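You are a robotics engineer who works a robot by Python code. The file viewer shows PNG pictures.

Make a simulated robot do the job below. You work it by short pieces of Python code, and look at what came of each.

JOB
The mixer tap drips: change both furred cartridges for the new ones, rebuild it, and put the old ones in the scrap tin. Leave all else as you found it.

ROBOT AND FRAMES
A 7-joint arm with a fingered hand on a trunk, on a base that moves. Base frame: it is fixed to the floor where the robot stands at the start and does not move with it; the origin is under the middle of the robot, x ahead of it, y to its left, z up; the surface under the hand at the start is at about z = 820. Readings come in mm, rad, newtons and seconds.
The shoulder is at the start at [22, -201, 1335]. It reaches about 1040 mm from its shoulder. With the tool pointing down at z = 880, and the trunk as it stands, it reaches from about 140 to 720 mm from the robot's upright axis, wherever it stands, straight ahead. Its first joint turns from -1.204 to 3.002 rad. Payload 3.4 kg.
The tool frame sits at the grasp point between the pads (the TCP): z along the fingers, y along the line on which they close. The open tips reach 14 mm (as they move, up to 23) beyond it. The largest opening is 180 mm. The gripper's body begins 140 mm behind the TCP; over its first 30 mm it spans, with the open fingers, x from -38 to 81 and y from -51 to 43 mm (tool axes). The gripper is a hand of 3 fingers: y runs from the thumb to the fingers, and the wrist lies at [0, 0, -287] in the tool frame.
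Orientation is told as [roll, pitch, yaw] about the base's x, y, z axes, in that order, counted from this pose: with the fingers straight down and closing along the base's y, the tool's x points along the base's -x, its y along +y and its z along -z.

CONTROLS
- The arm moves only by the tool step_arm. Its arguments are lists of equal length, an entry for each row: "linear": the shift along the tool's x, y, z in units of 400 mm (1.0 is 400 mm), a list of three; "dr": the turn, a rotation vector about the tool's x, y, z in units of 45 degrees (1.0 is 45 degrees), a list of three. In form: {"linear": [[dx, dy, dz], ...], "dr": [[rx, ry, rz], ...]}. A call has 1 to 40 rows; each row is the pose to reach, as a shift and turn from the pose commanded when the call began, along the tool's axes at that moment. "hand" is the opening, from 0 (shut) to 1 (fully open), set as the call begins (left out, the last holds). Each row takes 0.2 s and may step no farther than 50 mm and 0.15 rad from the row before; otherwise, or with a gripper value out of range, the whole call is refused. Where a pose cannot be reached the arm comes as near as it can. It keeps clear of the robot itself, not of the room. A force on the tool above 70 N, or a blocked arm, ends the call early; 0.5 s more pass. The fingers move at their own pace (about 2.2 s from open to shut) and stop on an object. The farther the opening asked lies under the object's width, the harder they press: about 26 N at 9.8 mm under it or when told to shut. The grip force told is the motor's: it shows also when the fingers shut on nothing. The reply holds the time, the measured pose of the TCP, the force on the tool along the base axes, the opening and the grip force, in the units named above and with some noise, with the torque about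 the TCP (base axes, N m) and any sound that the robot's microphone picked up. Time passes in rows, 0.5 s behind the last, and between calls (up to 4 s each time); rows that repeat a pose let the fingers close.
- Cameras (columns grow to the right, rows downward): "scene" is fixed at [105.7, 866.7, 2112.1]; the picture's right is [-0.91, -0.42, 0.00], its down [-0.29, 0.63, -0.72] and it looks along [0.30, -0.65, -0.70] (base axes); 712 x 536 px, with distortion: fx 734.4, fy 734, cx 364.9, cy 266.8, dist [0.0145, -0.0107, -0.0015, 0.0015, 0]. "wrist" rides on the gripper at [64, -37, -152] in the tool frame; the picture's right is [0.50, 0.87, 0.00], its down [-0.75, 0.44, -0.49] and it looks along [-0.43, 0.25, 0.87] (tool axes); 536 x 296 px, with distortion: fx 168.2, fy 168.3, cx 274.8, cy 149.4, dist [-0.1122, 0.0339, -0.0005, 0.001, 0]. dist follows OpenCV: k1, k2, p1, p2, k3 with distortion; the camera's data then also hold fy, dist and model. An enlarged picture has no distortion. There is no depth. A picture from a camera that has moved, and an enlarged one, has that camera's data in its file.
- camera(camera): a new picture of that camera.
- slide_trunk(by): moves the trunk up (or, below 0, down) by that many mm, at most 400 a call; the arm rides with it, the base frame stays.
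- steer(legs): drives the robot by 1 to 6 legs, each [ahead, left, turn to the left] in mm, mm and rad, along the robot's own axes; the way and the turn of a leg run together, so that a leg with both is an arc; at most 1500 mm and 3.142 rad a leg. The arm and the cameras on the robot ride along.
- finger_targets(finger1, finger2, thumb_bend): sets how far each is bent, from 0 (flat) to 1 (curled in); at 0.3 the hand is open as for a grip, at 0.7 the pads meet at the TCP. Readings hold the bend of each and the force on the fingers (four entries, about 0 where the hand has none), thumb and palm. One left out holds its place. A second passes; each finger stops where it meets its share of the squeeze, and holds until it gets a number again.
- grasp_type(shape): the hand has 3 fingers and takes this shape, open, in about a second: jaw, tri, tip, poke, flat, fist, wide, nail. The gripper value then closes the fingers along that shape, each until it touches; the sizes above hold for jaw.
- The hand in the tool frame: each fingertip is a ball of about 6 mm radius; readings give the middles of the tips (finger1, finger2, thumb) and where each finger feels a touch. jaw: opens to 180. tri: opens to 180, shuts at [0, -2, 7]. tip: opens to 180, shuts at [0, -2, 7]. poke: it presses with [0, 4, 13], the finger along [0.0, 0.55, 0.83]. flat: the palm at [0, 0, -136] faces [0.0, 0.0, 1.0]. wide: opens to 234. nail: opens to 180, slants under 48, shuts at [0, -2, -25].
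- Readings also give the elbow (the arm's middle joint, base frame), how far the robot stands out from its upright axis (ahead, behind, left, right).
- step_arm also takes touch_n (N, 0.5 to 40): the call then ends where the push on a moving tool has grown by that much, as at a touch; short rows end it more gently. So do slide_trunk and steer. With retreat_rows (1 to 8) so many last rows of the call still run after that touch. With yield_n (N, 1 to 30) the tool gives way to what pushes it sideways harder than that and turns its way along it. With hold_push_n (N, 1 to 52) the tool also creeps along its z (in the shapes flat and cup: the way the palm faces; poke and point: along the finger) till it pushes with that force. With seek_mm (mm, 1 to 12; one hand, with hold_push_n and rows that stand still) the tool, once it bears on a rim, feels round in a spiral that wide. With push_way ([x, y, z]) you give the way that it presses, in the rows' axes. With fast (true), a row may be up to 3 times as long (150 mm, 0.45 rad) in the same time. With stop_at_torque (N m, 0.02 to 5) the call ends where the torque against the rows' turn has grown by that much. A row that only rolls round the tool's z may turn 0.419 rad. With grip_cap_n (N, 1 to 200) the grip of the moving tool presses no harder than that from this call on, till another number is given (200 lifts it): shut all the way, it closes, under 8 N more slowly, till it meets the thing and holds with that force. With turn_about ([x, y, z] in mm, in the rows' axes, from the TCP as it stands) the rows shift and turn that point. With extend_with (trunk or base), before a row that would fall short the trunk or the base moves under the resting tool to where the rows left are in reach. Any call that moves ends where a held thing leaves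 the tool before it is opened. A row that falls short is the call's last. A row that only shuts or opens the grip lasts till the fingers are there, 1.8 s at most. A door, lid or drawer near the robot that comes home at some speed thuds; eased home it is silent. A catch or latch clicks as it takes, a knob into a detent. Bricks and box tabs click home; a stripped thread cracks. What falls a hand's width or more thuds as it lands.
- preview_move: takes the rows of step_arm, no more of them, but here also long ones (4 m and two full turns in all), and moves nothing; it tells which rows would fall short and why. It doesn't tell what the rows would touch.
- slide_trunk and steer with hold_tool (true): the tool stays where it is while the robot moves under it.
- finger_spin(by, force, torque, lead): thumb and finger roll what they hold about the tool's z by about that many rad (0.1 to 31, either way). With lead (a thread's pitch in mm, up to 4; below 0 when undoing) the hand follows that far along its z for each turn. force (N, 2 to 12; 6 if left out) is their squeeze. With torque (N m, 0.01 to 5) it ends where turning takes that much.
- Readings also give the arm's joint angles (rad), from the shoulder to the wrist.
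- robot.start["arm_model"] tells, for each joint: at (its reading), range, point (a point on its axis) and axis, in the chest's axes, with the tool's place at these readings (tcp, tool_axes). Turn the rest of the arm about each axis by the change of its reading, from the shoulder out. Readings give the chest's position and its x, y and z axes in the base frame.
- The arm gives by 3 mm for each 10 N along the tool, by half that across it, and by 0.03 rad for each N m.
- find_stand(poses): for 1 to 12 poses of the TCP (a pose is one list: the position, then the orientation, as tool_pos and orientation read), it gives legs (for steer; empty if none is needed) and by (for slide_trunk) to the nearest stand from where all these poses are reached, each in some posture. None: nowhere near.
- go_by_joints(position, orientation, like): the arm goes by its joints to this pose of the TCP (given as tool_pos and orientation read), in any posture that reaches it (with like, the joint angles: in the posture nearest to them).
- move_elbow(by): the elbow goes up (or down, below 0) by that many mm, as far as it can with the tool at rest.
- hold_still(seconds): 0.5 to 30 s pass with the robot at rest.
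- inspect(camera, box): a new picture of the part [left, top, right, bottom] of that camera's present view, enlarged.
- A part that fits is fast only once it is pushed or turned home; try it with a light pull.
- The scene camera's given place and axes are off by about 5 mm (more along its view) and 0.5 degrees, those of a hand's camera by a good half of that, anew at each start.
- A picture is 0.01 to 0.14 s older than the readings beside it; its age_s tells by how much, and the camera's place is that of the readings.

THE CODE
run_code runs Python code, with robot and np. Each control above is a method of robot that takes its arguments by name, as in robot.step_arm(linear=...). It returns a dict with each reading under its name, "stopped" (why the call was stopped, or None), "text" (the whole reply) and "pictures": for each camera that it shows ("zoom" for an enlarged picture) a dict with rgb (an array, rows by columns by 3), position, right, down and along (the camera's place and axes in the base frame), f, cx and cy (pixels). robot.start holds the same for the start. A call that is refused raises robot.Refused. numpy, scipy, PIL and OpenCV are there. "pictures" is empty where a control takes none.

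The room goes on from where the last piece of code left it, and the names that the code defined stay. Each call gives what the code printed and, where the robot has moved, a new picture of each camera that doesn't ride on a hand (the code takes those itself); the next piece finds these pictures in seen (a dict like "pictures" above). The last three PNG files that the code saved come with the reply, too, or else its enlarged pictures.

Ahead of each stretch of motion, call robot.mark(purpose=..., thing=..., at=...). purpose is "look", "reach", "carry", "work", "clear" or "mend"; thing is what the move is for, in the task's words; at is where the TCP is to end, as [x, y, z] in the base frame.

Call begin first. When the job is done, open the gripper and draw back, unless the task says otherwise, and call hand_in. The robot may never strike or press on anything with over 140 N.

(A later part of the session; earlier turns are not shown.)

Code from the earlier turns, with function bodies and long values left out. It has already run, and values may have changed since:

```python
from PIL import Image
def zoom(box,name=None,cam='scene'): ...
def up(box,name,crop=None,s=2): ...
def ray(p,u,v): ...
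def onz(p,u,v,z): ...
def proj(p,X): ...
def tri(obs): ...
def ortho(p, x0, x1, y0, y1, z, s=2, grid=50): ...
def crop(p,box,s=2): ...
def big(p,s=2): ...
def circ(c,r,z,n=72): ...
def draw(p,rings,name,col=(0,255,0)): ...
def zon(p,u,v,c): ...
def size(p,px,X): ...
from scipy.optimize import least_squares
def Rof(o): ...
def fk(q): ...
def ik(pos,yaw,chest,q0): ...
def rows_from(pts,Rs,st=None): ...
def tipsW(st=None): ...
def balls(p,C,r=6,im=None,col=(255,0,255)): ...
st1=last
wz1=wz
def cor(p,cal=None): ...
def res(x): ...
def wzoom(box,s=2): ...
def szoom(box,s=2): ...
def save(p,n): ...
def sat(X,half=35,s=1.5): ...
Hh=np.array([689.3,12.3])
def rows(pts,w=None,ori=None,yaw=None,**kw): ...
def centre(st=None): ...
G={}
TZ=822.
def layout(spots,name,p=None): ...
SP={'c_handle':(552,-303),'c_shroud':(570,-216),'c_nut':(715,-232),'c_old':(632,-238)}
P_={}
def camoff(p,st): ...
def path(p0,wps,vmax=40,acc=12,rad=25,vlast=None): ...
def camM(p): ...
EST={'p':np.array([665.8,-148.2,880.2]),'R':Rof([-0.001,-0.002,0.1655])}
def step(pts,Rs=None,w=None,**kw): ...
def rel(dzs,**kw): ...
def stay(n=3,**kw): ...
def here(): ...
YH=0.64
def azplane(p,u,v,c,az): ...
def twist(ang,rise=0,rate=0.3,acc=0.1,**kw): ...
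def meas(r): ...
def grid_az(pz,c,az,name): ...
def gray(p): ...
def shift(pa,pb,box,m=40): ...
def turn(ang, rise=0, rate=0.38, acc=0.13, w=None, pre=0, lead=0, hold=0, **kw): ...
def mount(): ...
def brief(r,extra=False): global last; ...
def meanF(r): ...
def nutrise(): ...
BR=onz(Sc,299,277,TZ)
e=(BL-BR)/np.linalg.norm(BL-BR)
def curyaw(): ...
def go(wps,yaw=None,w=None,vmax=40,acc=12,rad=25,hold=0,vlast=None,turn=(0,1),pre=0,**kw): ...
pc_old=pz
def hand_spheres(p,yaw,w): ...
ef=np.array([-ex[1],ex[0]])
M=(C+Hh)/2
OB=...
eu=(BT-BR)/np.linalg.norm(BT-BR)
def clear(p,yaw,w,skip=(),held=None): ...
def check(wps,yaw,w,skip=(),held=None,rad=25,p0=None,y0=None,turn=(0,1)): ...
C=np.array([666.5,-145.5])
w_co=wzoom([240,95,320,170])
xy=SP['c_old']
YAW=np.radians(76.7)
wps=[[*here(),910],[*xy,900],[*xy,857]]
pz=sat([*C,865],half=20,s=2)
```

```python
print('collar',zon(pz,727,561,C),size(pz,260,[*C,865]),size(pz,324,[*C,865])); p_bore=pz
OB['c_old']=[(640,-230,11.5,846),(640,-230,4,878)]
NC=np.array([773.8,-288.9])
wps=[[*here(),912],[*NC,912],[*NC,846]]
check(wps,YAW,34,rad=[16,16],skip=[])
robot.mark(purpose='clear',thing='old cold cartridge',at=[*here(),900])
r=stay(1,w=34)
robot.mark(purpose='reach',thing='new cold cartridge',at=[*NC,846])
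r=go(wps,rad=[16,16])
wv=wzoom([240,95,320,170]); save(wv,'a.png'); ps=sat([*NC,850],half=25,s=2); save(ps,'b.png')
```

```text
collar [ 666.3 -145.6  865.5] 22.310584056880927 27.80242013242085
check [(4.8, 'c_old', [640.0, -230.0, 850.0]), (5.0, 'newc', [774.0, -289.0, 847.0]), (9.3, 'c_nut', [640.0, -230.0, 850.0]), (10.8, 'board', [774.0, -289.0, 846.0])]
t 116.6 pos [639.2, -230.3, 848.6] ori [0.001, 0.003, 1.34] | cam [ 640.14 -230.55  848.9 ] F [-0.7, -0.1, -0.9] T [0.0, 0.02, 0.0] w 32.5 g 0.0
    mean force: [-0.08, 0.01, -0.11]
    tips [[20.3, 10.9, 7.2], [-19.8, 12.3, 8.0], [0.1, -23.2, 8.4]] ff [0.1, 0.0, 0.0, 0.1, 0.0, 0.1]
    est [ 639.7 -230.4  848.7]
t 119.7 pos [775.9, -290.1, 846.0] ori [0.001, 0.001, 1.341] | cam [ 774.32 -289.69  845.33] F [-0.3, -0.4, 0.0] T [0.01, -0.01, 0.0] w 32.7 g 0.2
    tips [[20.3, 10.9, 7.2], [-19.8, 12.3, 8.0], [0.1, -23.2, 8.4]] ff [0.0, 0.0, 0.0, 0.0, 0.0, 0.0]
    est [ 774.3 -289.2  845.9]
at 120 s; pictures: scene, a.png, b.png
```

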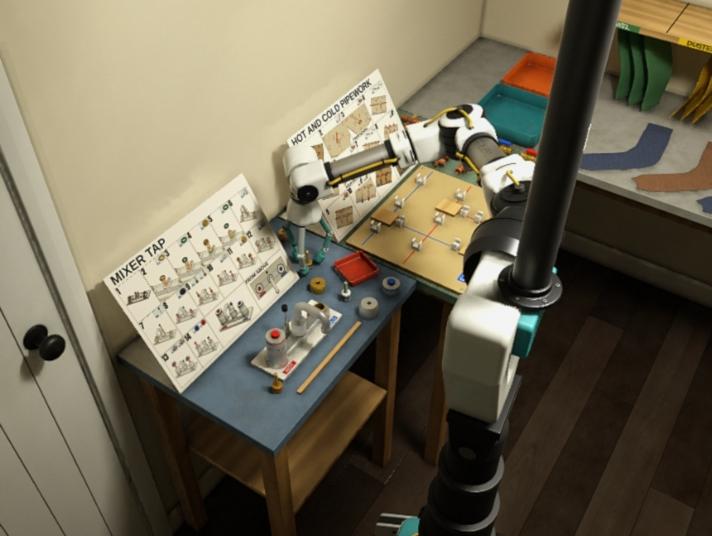

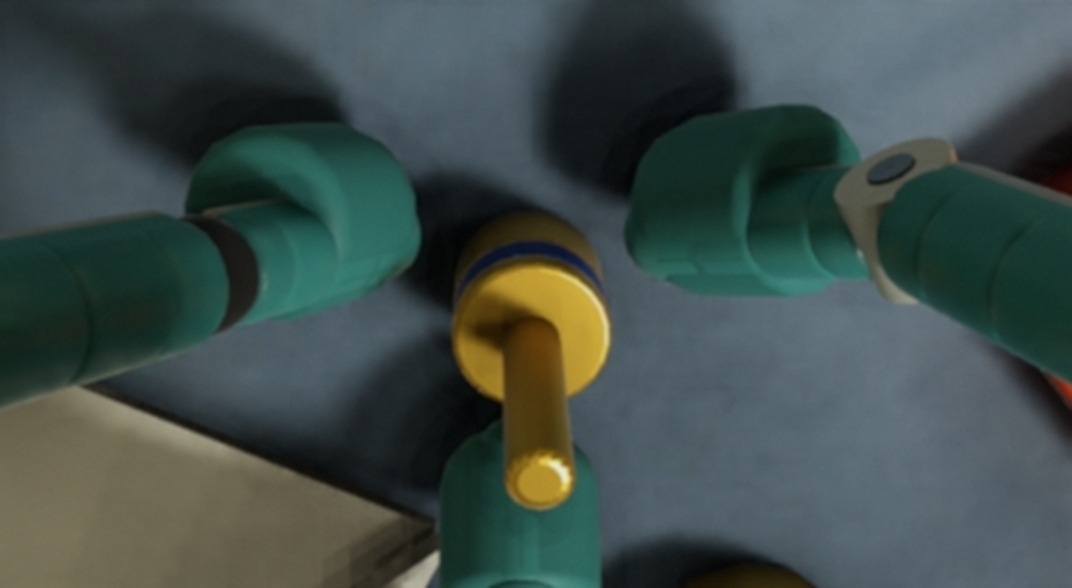

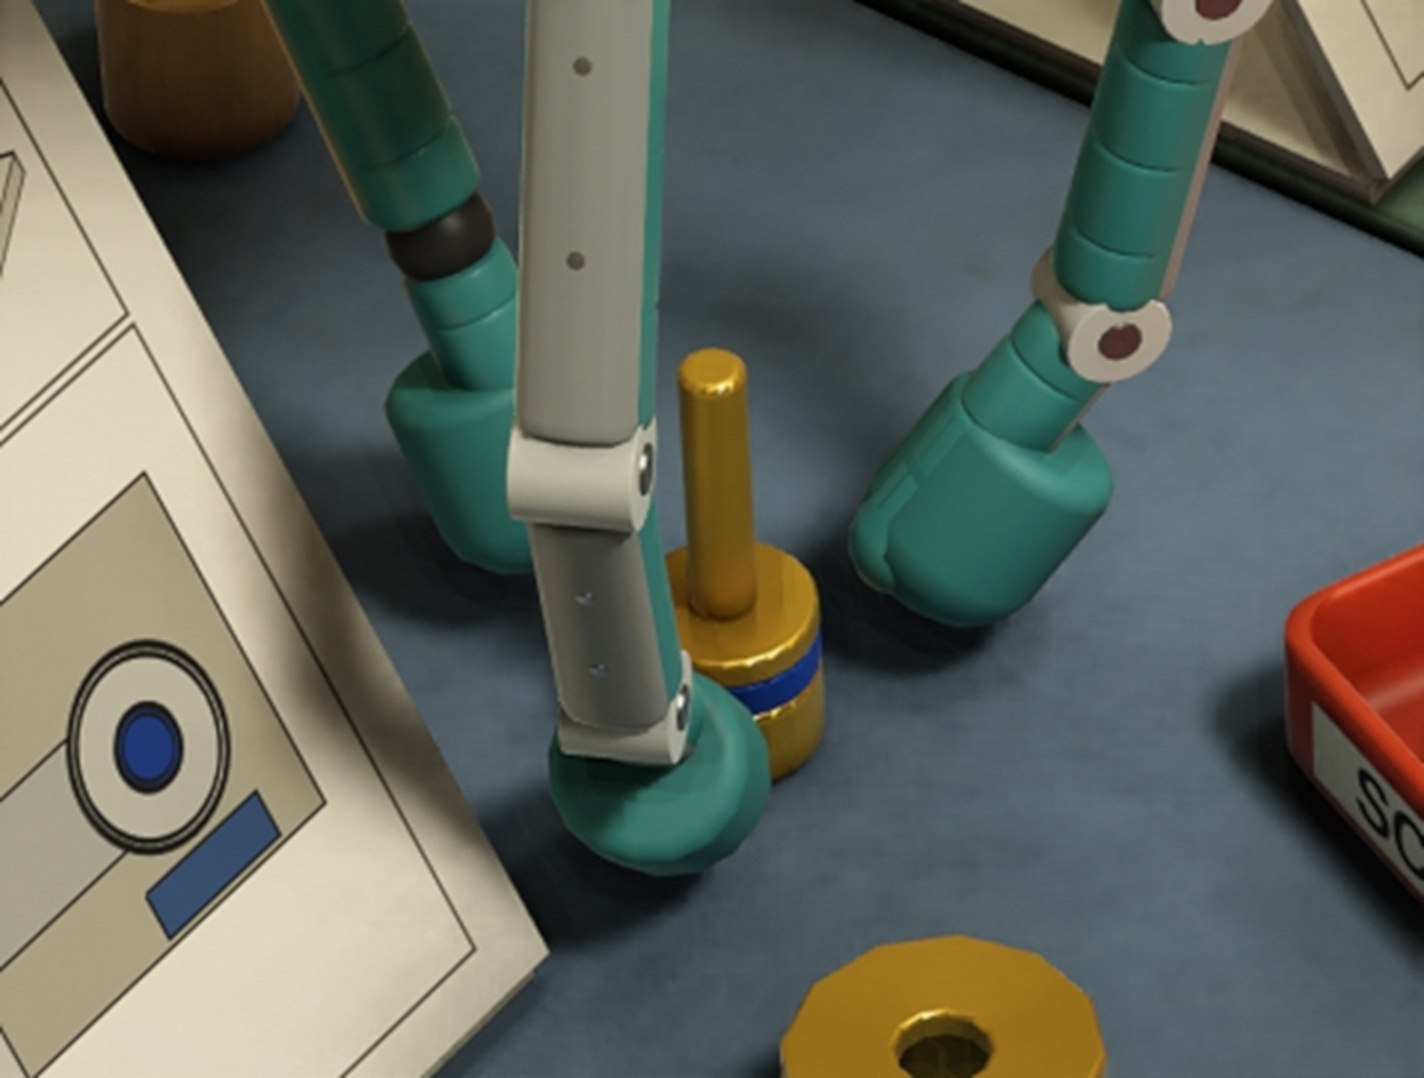

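```python
q=cor(wz1); Rt1=Rof(st1['orientation'])
WC={'position':Rt1.T@(q['position']-np.array(st1['tool_pos'])),**{k:Rt1.T@q[k] for k in ('right','down','along')}}
print(WC)
def wzoom(box,s=2):
    # wrist zoom, with the camera placed by the rigid hand model at the estimated pose
    p=big(zoom(box,cam='wrist'),s); mp,mR=meas(last); tp=(mp+EST['p'])/2 if np.linalg.norm(last['ft_force'])<2.5 else mp
    p['position']=tp+mR@WC['position']; p['tcp']=tp
    for k in ('right','down','along'): p[k]=mR@WC[k]
    return p
wv=wzoom([240,95,320,170])
a=onz(wv,531,330,842); b=onz(wv,539,482,878); print(a.round(1),b.round(1),wv['tcp'].round(1))
print('scene',onz(ps,712,371,877.8).round(1))
d=(a[:2]+b[:2])/2-wv['tcp'][:2]; print(d)
```

```text
{'position': array([  63.22051799,  -40.48967013, -154.96340926]), 'right': array([0.49969097, 0.8663083 , 0.00395438]), 'down': array([-0.74991324,  0.43477304, -0.49862907]), 'along': array([-0.43368135,  0.24621819,  0.86675545])}
[ 773.6 -288.7  842. ] [ 773.  -287.2  878. ] [ 774.7 -289.6  845.8]
scene [ 773.8 -288.9  877.8]
[-1.38853583  1.61881636]
at 120 s; pictures: 204_zoom.png
```

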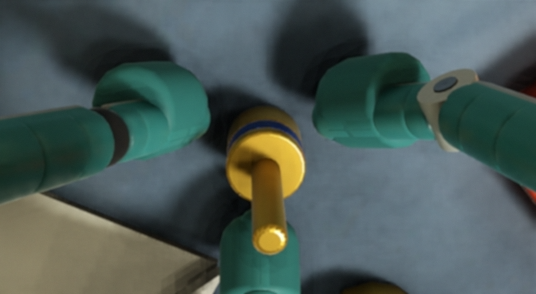

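```python
r=rel([[-0.7,0.6,0]]+[[-1.3,1.2,-0.2]]*4,w=0,grip_cap_n=14)
print(centre()); G['c_new']=dict(last); zc_new=EST['p'][2]
save(wzoom([240,95,320,170]),'a.png')
del OB['newc']; YAW=YH
wps=[[*here(),895],[*C,912],[*C,894]]
check(wps,YAW,17,rad=[25,12],held=(11.5,24),turn=(0.3,0.95))
robot.mark(purpose='carry',thing='new cold cartridge',at=[*C,879])
r=go(wps,rad=[25,12],vmax=30,acc=10,turn=(0.3,0.95))
wv=wzoom([240,95,320,170]); save(wv,'b.png'); ps=sat([*C,875],half=20,s=2); save(ps,'c.png')
```

```text
t 121.2 pos [773.7, -289.7, 845.4] ori [0.001, 0.001, 1.339] | cam [ 774.6  -287.91  845.62] F [0.6, 0.5, 0.8] T [0.05, -0.03, 0.02] w 17.8 g 13.8
    mean force: [-0.15, -0.15, 0.16]
    touch: [[10.5, 6.6, 7.2], [-11.2, 6.7, 7.5], [0.2, -6.8, 6.3]]
    tips [[13.2, 8.1, 7.4], [-13.5, 8.8, 7.0], [0.8, -10.8, 5.6]] ff [12.9, 12.8, 0.0, 0.0, 13.2, 0.0]
    est [ 773.4 -288.3  845.6]
(array([ 770.42, -288.64]), 16.5, 838.7)
check [(4.0, 'cold', [666.0, -146.0, 894.0]), (13.9, 'board', [773.0, -288.0, 847.0]), (19.5, 'spoutbase', [666.0, -146.0, 894.0]), (20.1, 'spout', [666.0, -146.0, 894.0])]
t 124.5 pos [665.7, -144.3, 894.9] ori [0.004, -0.001, 0.647] | cam [ 665.07 -144.93  894.68] F [-0.1, 0.1, -0.9] T [0.0, 0.0, -0.02] w 17.7 g 14.0
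    touch: [[10.1, 6.9, 6.5], [-10.9, 8.3, 6.9], [0.3, -6.9, 5.5]]
    tips [[13.2, 8.1, 7.4], [-13.5, 8.8, 7.0], [0.8, -10.8, 5.6]] ff [14.3, 13.9, 0.0, 0.0, 11.5, 0.0]
    est [ 666.1 -145.2  894.3]
at 124 s; pictures: scene, a.png, b.png, c.png
```

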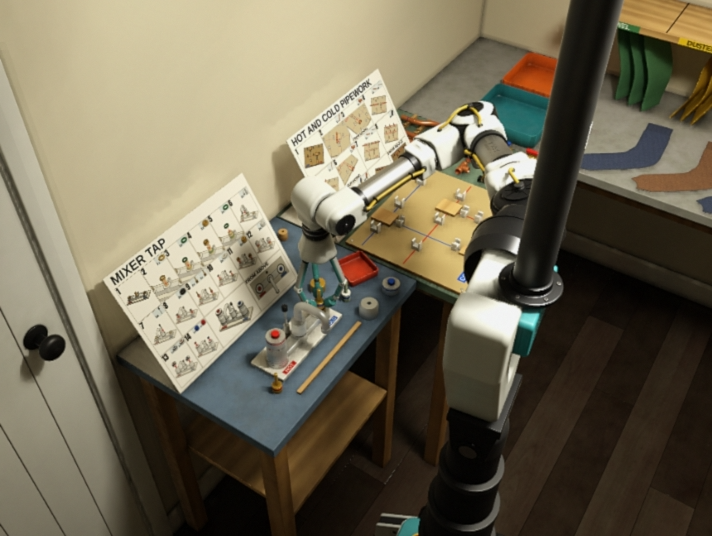

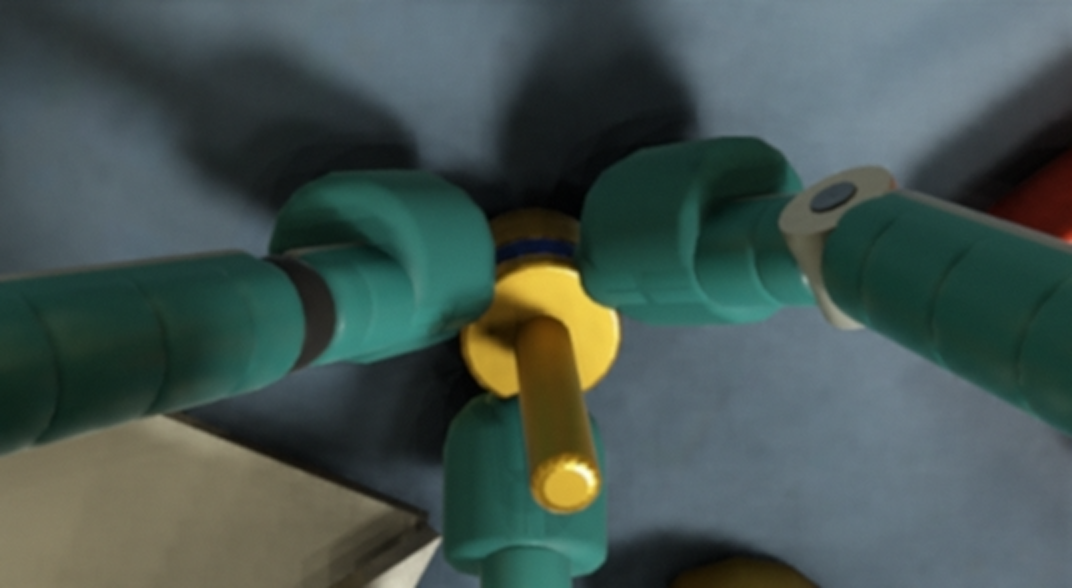

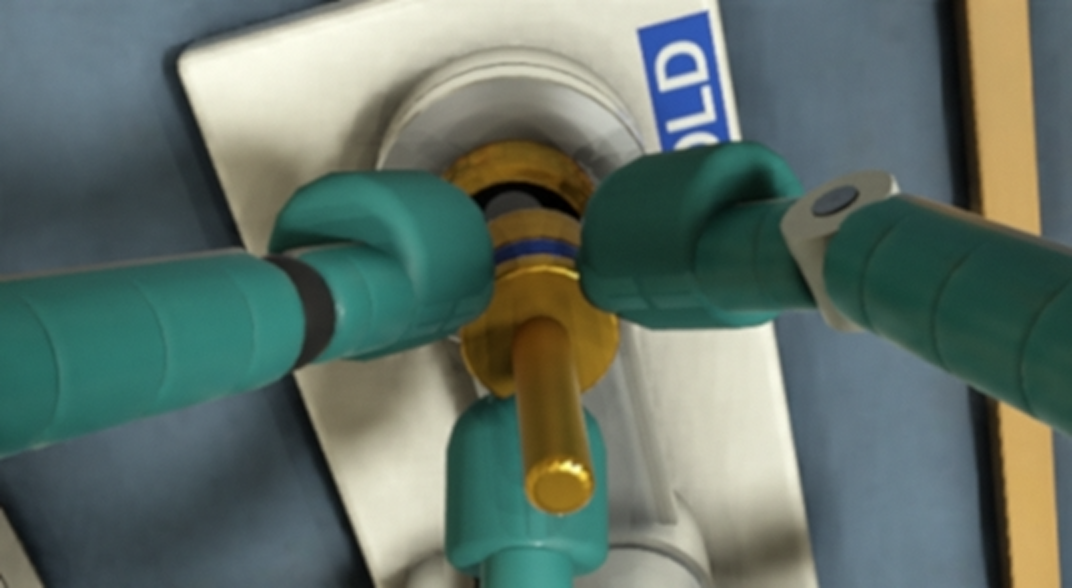

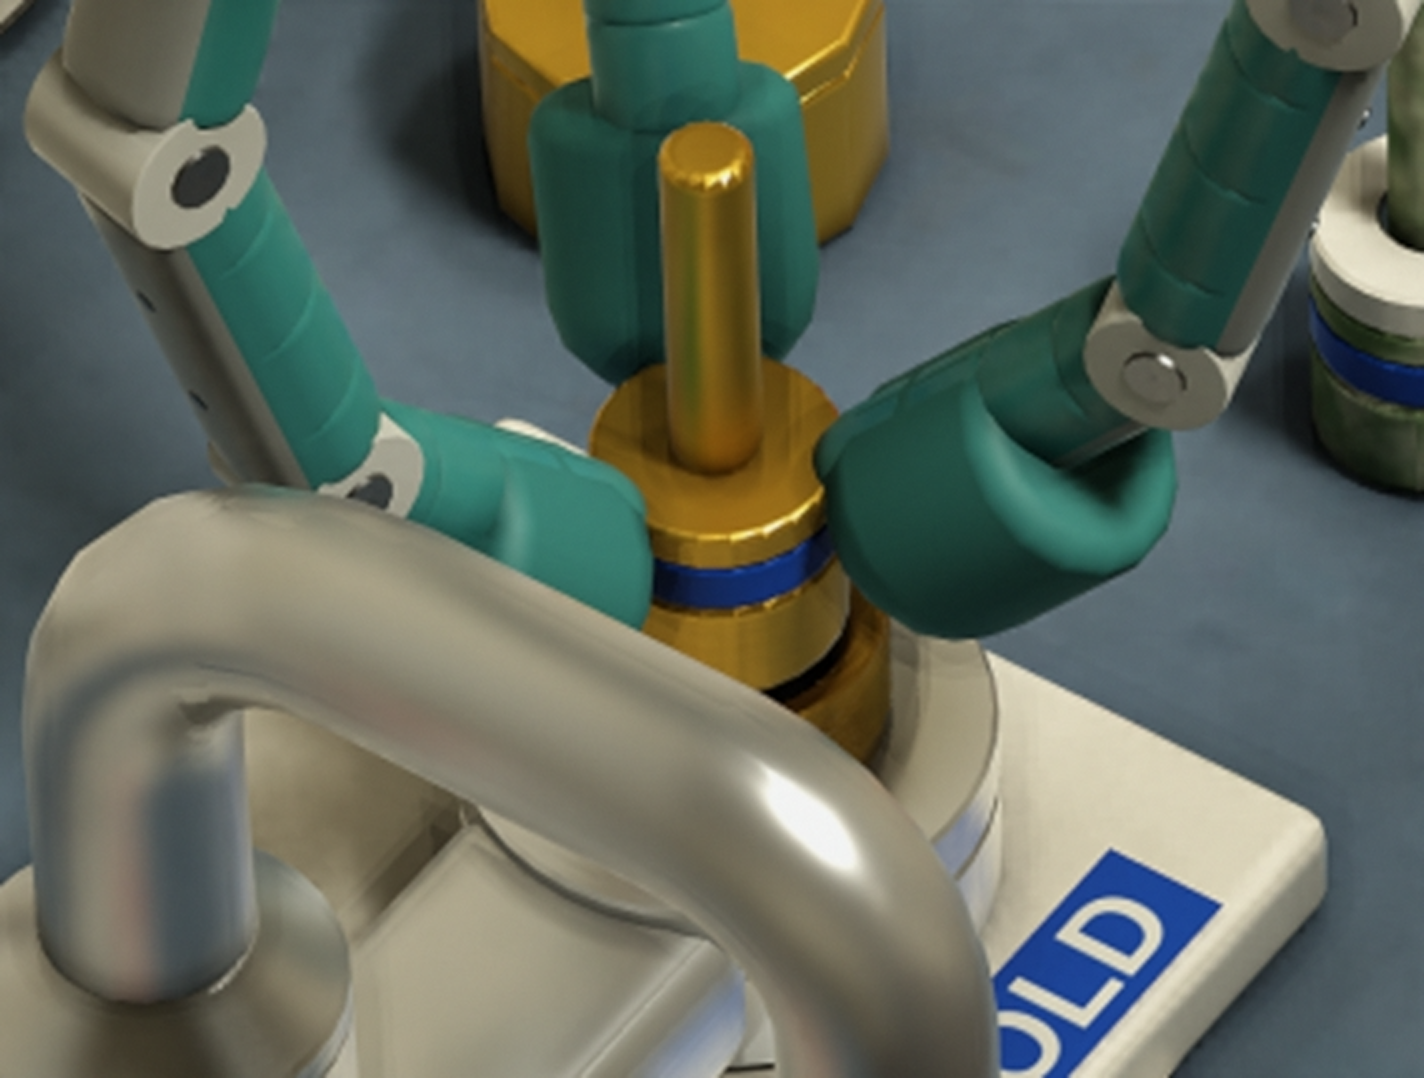

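```python
zb=EST['p'][2]-(zc_new-842)
print('stem top',tri([(wv,559,486),(ps,706,155)]),'body top',tri([(wv,539,329),(ps,716,444)]),zb)
print('wrist',onz(wv,559,486,zb+36).round(1),onz(wv,539,329,zb).round(1)); print('scene',onz(ps,706,155,zb+36).round(1),onz(ps,716,444,zb).round(1))
def fitc(p,pts,z,r):
    X=np.array([onz(p,u,v,z)[:2] for u,v in pts]); s=least_squares(lambda c:np.linalg.norm(X-c,axis=1)-r,X.mean(0) if len(pts)>5 else np.array(EST['p'][:2])); return s.x.round(2),s.fun.round(1)
draw(wv,[(C,11.2,865.5),(C,13.9,865.5),(C,23,854),(C,14,854)],'a.png')
draw(ps,[(C,11.2,865.5),(C,13.9,865.5),(C,11,zb-20),(C,11,zb),(C,4,zb+36)],'b.png')
```

```text
stem top (array([ 663.9, -141.2,  927.4]), [0.1, 0.1]) body top (array([ 664.8, -142.8,  890.1]), [0.2, 0.2]) 890.6542125
wrist [ 664.1 -140.7  926.7] [ 664.4 -143.2  890.7]
scene [ 664.1 -141.9  926.7] [ 664.8 -142.4  890.7]
at 124 s; pictures: a.png, b.png
```

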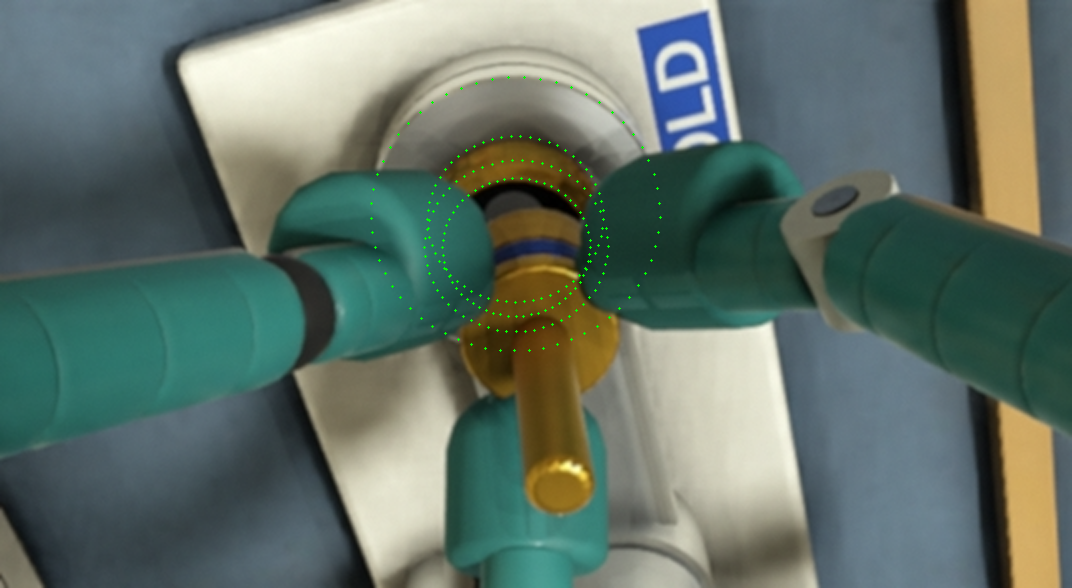

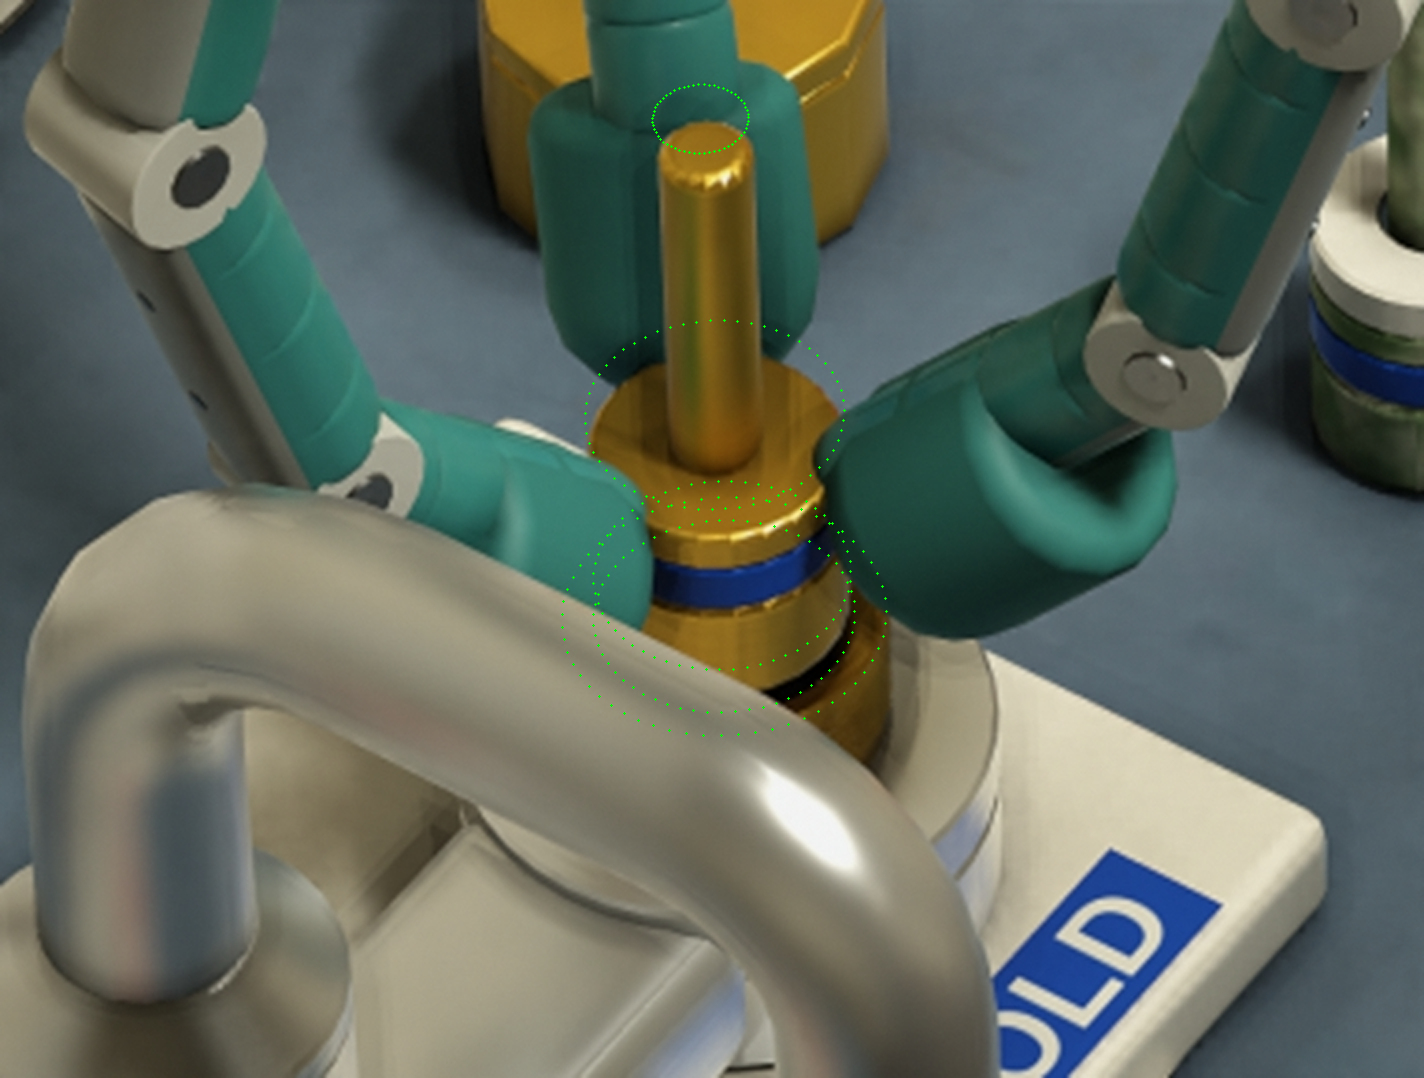

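```python
d=np.array([1.3,-2.1,0])
r=rel([d*0.7+[0,0,-1],d+[0,0,-2.5]]+[d+[0,0,-z] for z in (4.5,7,9.5,12,14,16,18)],touch_n=4)
wv=wzoom([240,95,320,170]); save(wv,'b.png'); ps=sat([*C,875],half=20,s=2); save(ps,'c.png')
```

```text
t 126.5 pos [667.3, -147.7, 877.4] ori [0.004, -0.003, 0.647] | cam [ 667.25 -146.68  878.08] F [-0.7, -0.2, 2.7] T [0.04, 0.03, 0.04] w 15.9 g 13.8
    touch: [[9.8, 7.2, 7.2], [-10.1, 8.3, 7.4], [-0.1, -8.7, 6.8]]
    tips [[13.2, 8.1, 7.4], [-13.5, 8.8, 7.0], [-0.6, -11.5, 8.2]] ff [14.7, 13.8, 0.0, 0.1, 11.2, 0.1]
    est [ 667.4 -147.3  876.5]
at 127 s; pictures: scene, b.png, c.png
```

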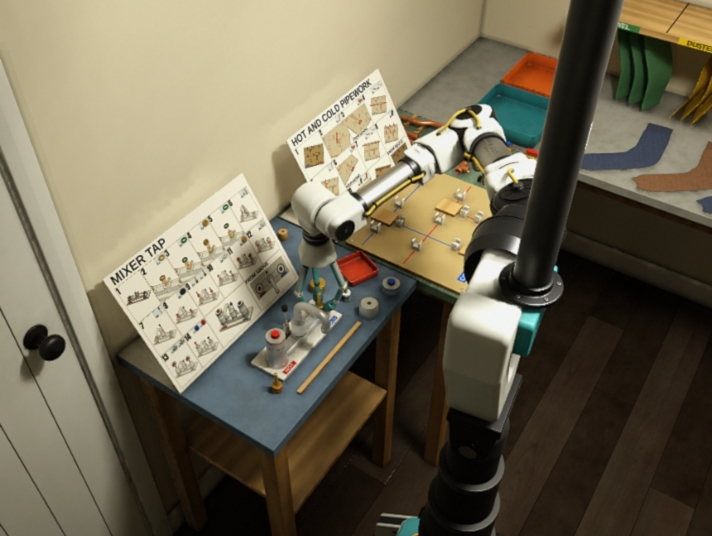

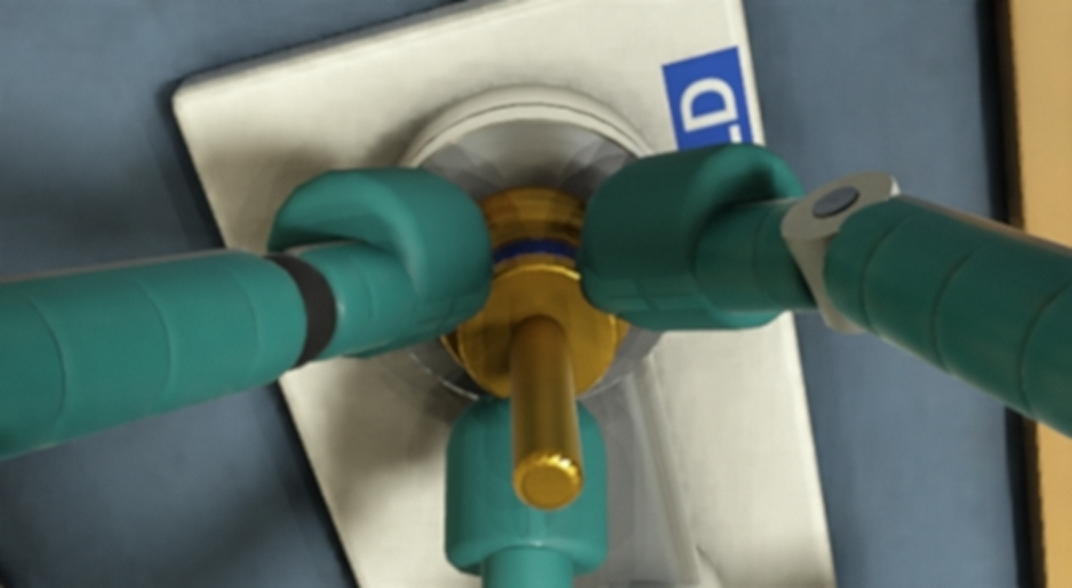

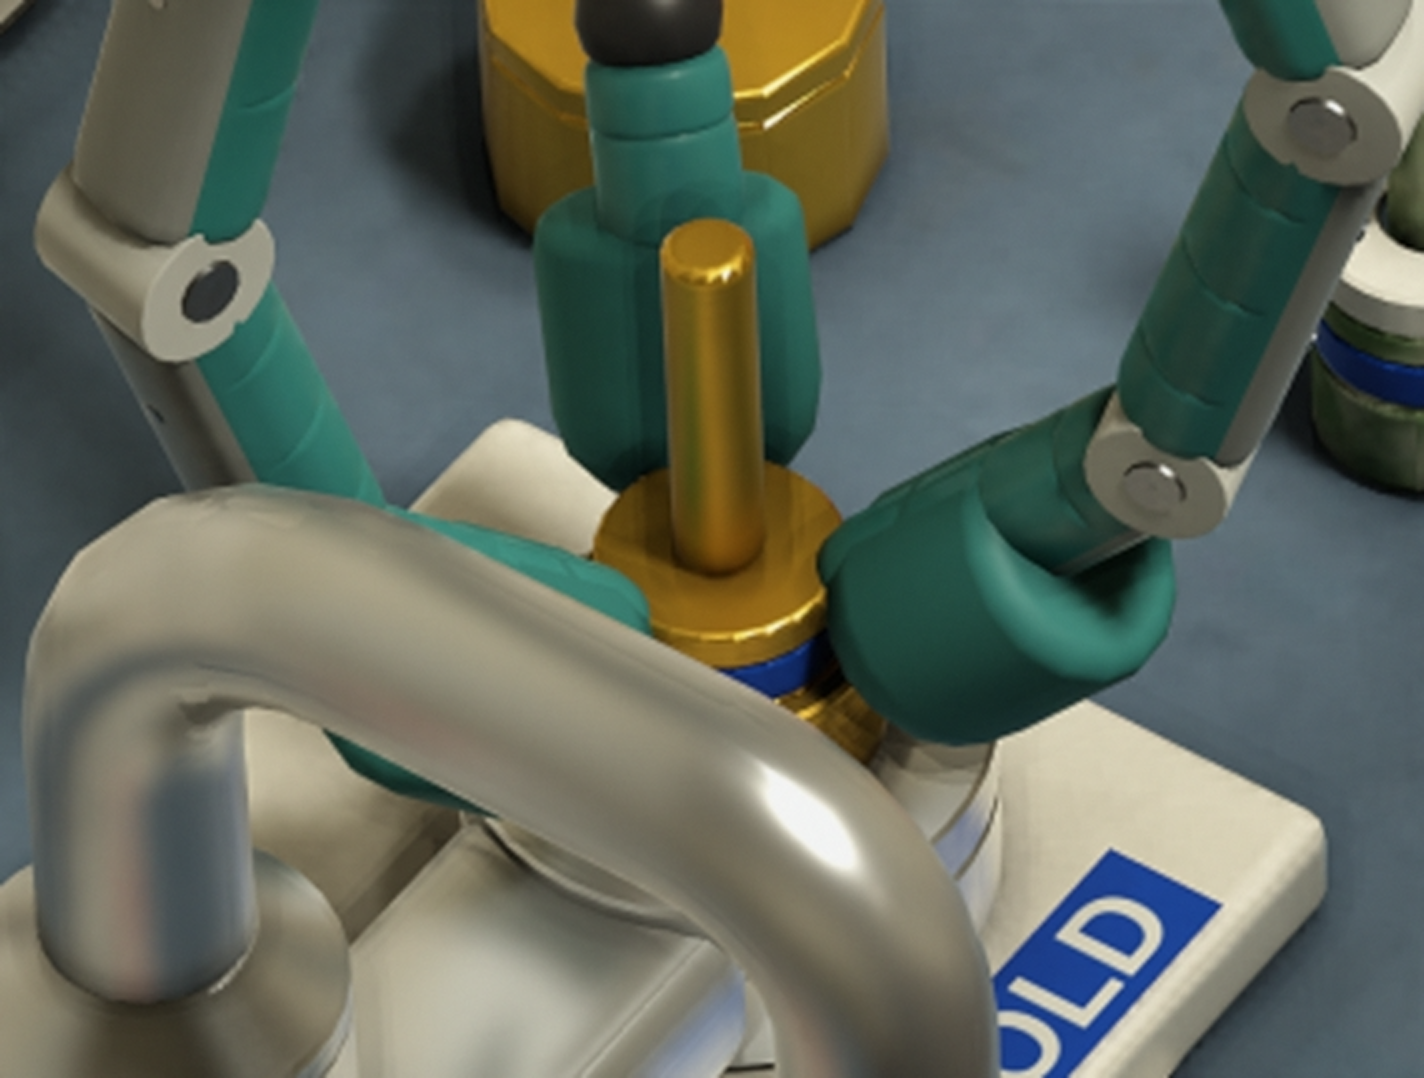

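```python
print('stem top',zon(ps,708,251,C),tri([(wv,548,481),(ps,708,251)]))
robot.mark(purpose='clear',thing='new cold cartridge',at=[*C,950])
r=stay(1,w=34)
pz=sat([*C,880],half=25,s=2); save(pz,'a.png'); print(shift(pc_old,pz,[665,315,750,400]))
```

```text
stem top [ 666.4 -145.5  910.6] (array([ 666.2, -145. ,  911.3]), [0.1, 0.1])
t 128.0 pos [666.4, -148.4, 874.5] ori [0.004, -0.001, 0.647] | cam [ 665.02 -147.33  874.99] F [-0.9, 1.3, -0.2] T [0.04, -0.02, -0.01] w 36.2 g 0.1
    mean force: [0.02, -0.53, 1.73]
    tips [[20.4, 11.9, 7.0], [-20.5, 12.5, 6.7], [0.1, -24.8, 6.9]] ff [0.1, 0.0, 0.0, 0.0, 0.0, 0.0]
    est [ 666.8 -147.5  875.9]
(np.float64(-0.27), np.float64(1.0), 0.56)
at 128 s; pictures: scene, a.png
```

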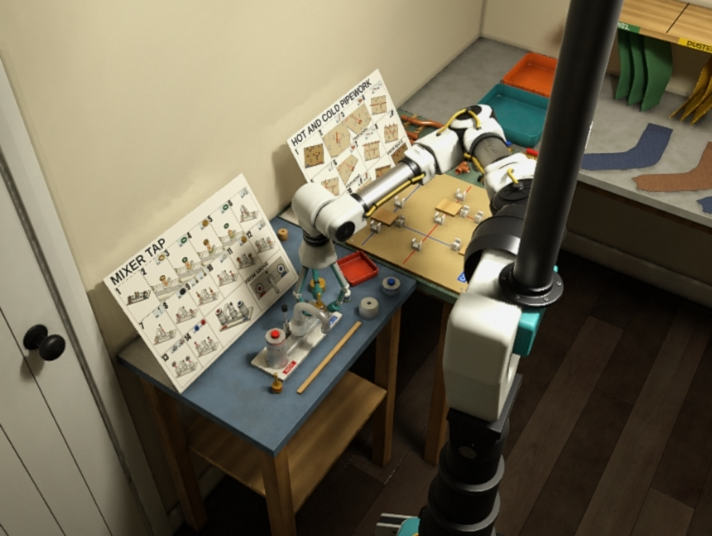

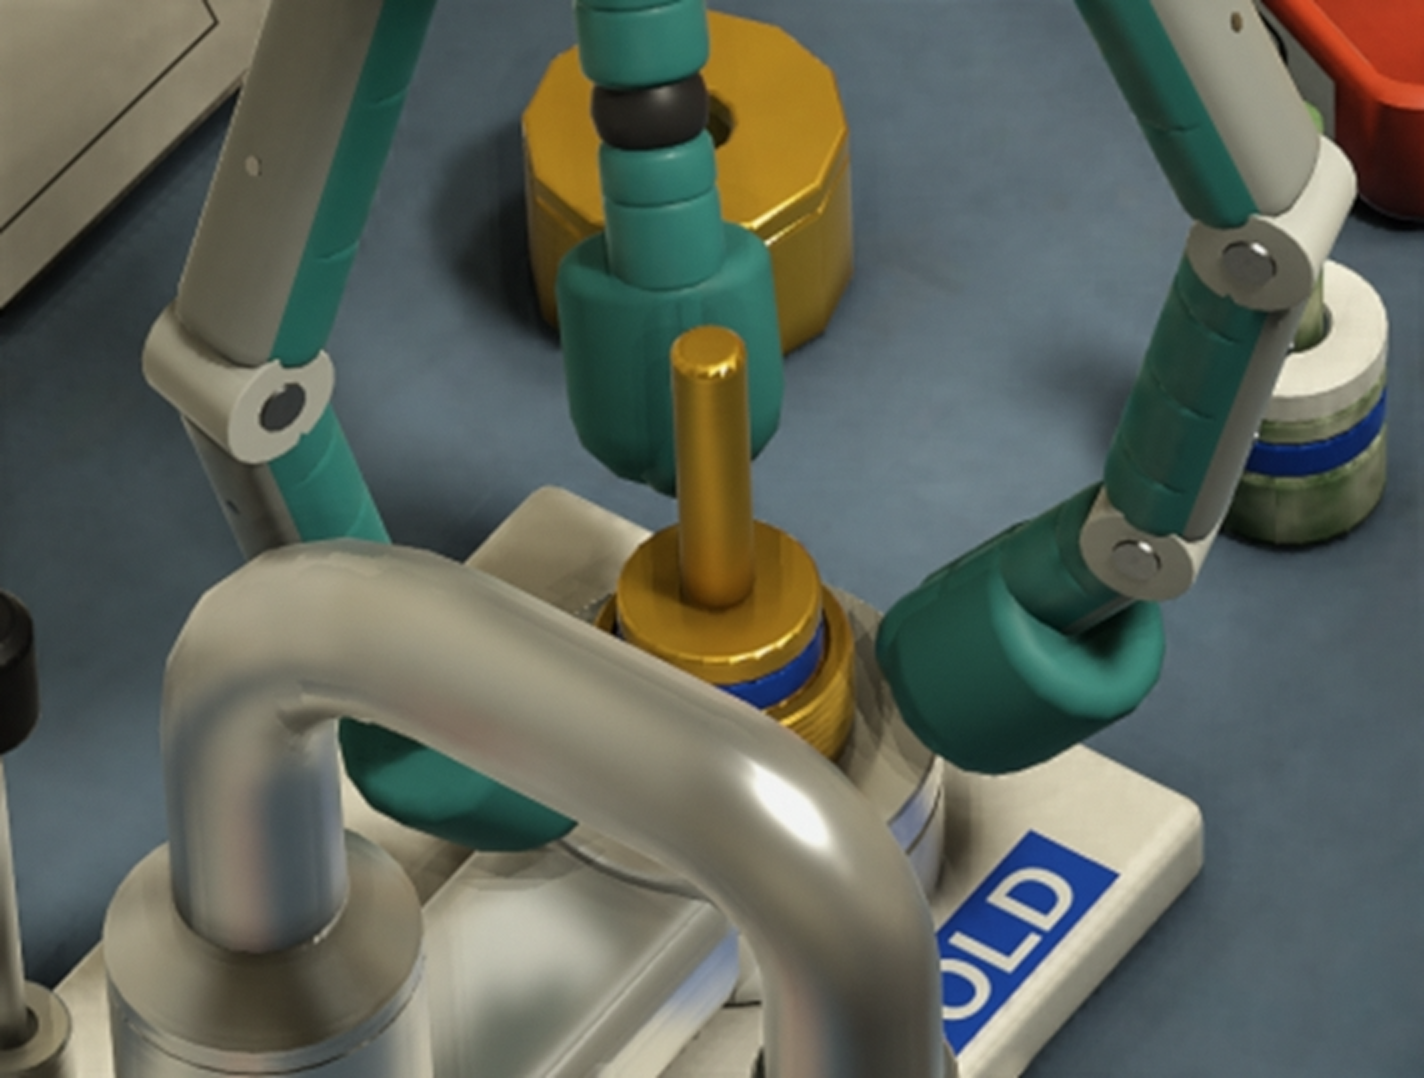

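```python
OB['cold']=[(*C,24,855),(*C,14.5,876),(*C,4,911.5)]
SPT=np.array([[*(M+ef*a),z] for a,z in [(0,890),(0,900),(0,910),(0,918),(0,926),(2,936),(7.3,943.7),(15.4,949),(25,951),(33,951),(42,951),(50,951),(60,949),(68,944),(73,936),(75,926),(75,915),(75,905)]])
pe=szoom([110,330,300,470],1)
Image.fromarray(ortho(pe,560,880,-30,240,TZ,s=3)).save('a.png')
base={k:v for k,v in OB.items()}
def part(n,xy):
    return {'handle':[(*xy,21.5,850),(*xy,9,859)],'shroud':[(*xy,22.5,857)],'nut':[(*xy,18.5,845)],'old':[(*xy,11.5,846),(*xy,4,878)]}[n]
def evalspots(S_):
    global OB
    out={}
    for n,z,w in (('handle',844,54),('shroud',848,56),('nut',840,45),('old',847,33),('newh',845,33)):
        OB=dict(base); OB['hot']=[(*Hh,24,855),(*Hh,18.5,884),(*Hh,4,912)]
        for m in S_:
            if m!=n and not (n=='handle' and m!='old') and not (n=='shroud' and m=='nut'): OB['h_'+m]=part(m,S_[m])
        xy=S_.get(n,(657.3,74.1))
        out[n]=[(y,clear([*xy,z],np.radians(y),w,skip=[n,'tin'])[0]) for y in (6.7,36.7,66.7,96.7)]
    OB=dict(base); return out
S_={'handle':(622,165),'shroud':(780,140),'nut':(700,150),'old':(738,80)}
for k,v in evalspots(S_).items(): print(k,v)
```

```text
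handle [(6.7, (28.8, 'newh')), (36.7, (29.2, 'newh')), (66.7, (49.3, 'newh')), (96.7, (48.5, 'newh'))]
shroud [(6.7, (21.1, 'board')), (36.7, (20.7, 'board')), (66.7, (7.6, 'h_old')), (96.7, (3.8, 'h_old'))]
nut [(6.7, (4.2, 'h_handle')), (36.7, (6.4, 'h_handle')), (66.7, (5.9, 'h_shroud')), (96.7, (4.9, 'h_shroud'))]
old [(6.7, (4.6, 'h_shroud')), (36.7, (2.4, 'h_shroud')), (66.7, (9.8, 'hot')), (96.7, (7.0, 'hot'))]
newh [(6.7, (0.7, 'hot')), (36.7, (-3.9, 'hot')), (66.7, (11.2, 'hot')), (96.7, (18.6, 'hot'))]
at 128 s; pictures: a.png
```

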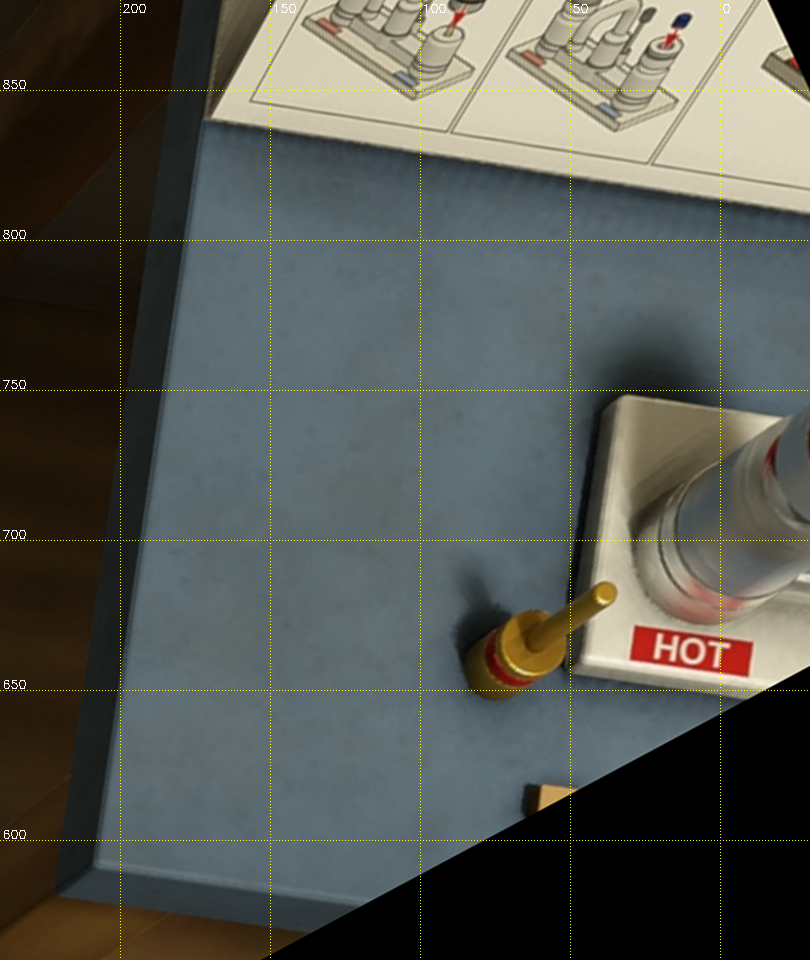

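```python
def ontable(xy,r):
    x,y=xy; return min((208-(x-592)*36/246-y)*0.99, (x-(592-(208-y)*0.146))*0.99)-r
def fastclear(p,yaw,w,cyl):
    S_=hand_spheres(p,yaw,w); X=S_[:,:3]; rr=S_[:,3]; c=np.array(cyl)
    d=(np.hypot(np.maximum(np.hypot(X[:,0,None]-c[:,0],X[:,1,None]-c[:,1])-c[:,2],0),np.maximum(X[:,2,None]-c[:,3],0))-rr[:,None]).min()
    Y=X-BR; a=np.clip(Y@e,0,423); b=np.clip(Y@eu,0,296)
    return min(d,(np.linalg.norm(Y-np.outer(a,e)-np.outer(b,eu),axis=1)-rr).min())
hotc=[(*Hh,24,855),(*Hh,14.5,876),(*Hh,4,912),(657.3,74.1,11.5,842),(657.3,74.1,4,878)]
def score(v,yo):
    S_=dict(zip(('handle','shroud','nut','old'),map(tuple,v.reshape(4,2)))); sc=[]
    for n,z,w,y,others,r in (('handle',844,54,36.7,['old'],21.5),('shroud',848,56,36.7,['old','handle'],22.5),('nut',840,45,156.7,['old','handle','shroud'],18.5),('old',847,33,yo,['nut','handle','shroud'],11.5)):
        sc.append(fastclear([*S_[n],z],np.radians(y),w,hotc+sum([part(m,S_[m]) for m in others],[]))); sc.append(ontable(S_[n],r)-3)
        sc.append(S_[n][1]-r-55+10)
    sc.append(fastclear([657.3,74.1,845],np.radians(96.7),33,sum([part(m,S_[m]) for m in S_],[])))
    return min(sc)
from scipy.optimize import differential_evolution
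for yo in (96.7,):
    s=differential_evolution(lambda v:-score(v,yo),[(600,800),(60,190)]*4,maxiter=60,popsize=10,seed=1,polish=False,tol=1e-3); print(yo,s.fun,s.x.round().reshape(4,2).tolist())
```

```text
96.7 -12.007045090312275 [[701.0, 133.0], [625.0, 163.0], [780.0, 92.0], [761.0, 152.0]]
at 128 s; pictures: none, as the robot has not moved
```

```python
OB=dict(base)
SP.update(h_handle=(701,133),h_shroud=(625,163),h_nut=(779,92),h_old=(761,150))
YAW=YH
wps=[[*here(),992],[*Hh,992],[*Hh,916]]
check(wps,YAW,54,rad=[28,25])
robot.mark(purpose='reach',thing='hot handle',at=[*Hh,916])
r=rel([4,14],w=36) if False else None
check(wps[:1],YAW,36)
```

```text
check [(3.5, 'hot', [689.0, 12.0, 922.0]), (3.7, 'spoutbase', [667.0, -147.0, 877.0]), (8.3, 'spout', [667.0, -147.0, 877.0]), (9.7, 'rod', [667.0, -147.0, 877.0])]
check [(1.3, 'cold', [667.0, -147.0, 877.0]), (9.5, 'spoutbase', [667.0, -147.0, 877.0]), (12.2, 'spout', [667.0, -147.0, 877.0]), (29.1, 'rod', [667.0, -147.0, 929.0])]
at 128 s; pictures: none, as the robot has not moved
```

```python
wps=[[*here(),992],[*Hh,992],[*Hh,970]]
check(wps,YAW,36,rad=[28,20])
r=go(wps,rad=[28,20])
wv=wzoom([235,80,325,170]); save(wv,'a.png')
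r=go([[*Hh,916]],w=54,vmax=22,acc=9)
wv2=wzoom([240,95,320,170]); save(wv2,'b.png')
draw(wv2,[(Hh,21.2,919),(Hh,9,927.5)],'b.png')
```

```text
check [(1.3, 'cold', [667.0, -147.0, 877.0]), (9.5, 'spoutbase', [667.0, -147.0, 877.0]), (12.2, 'spout', [667.0, -147.0, 877.0]), (28.9, 'rod', [667.0, -147.0, 927.0])]
t 131.2 pos [688.9, 12.3, 971.1] ori [-0.004, 0.001, 0.637] | cam [689.8   11.98 970.92] F [-0.6, 0.2, -0.2] T [0.01, 0.0, 0.0] w 36.1 g 0.1
    tips [[19.6, 12.1, 7.6], [-20.5, 12.5, 6.7], [0.1, -24.8, 6.9]] ff [0.0, 0.0, 0.0, 0.1, 0.0, 0.1]
    est [689.3  12.2 970.4]
t 132.6 pos [689.2, 14.2, 916.1] ori [-0.004, 0.001, 0.637] | cam [690.14  13.11 916.47] F [0.1, 0.1, -0.4] T [0.01, 0.0, -0.01] w 54.8 g 0.0
    tips [[29.0, 16.1, 7.0], [-29.0, 17.5, 7.1], [-0.1, -33.3, 7.1]] ff [0.0, 0.0, 0.0, 0.0, 0.0, 0.0]
    est [689.4  12.8 916.1]
at 133 s; pictures: scene, a.png, b.png
```

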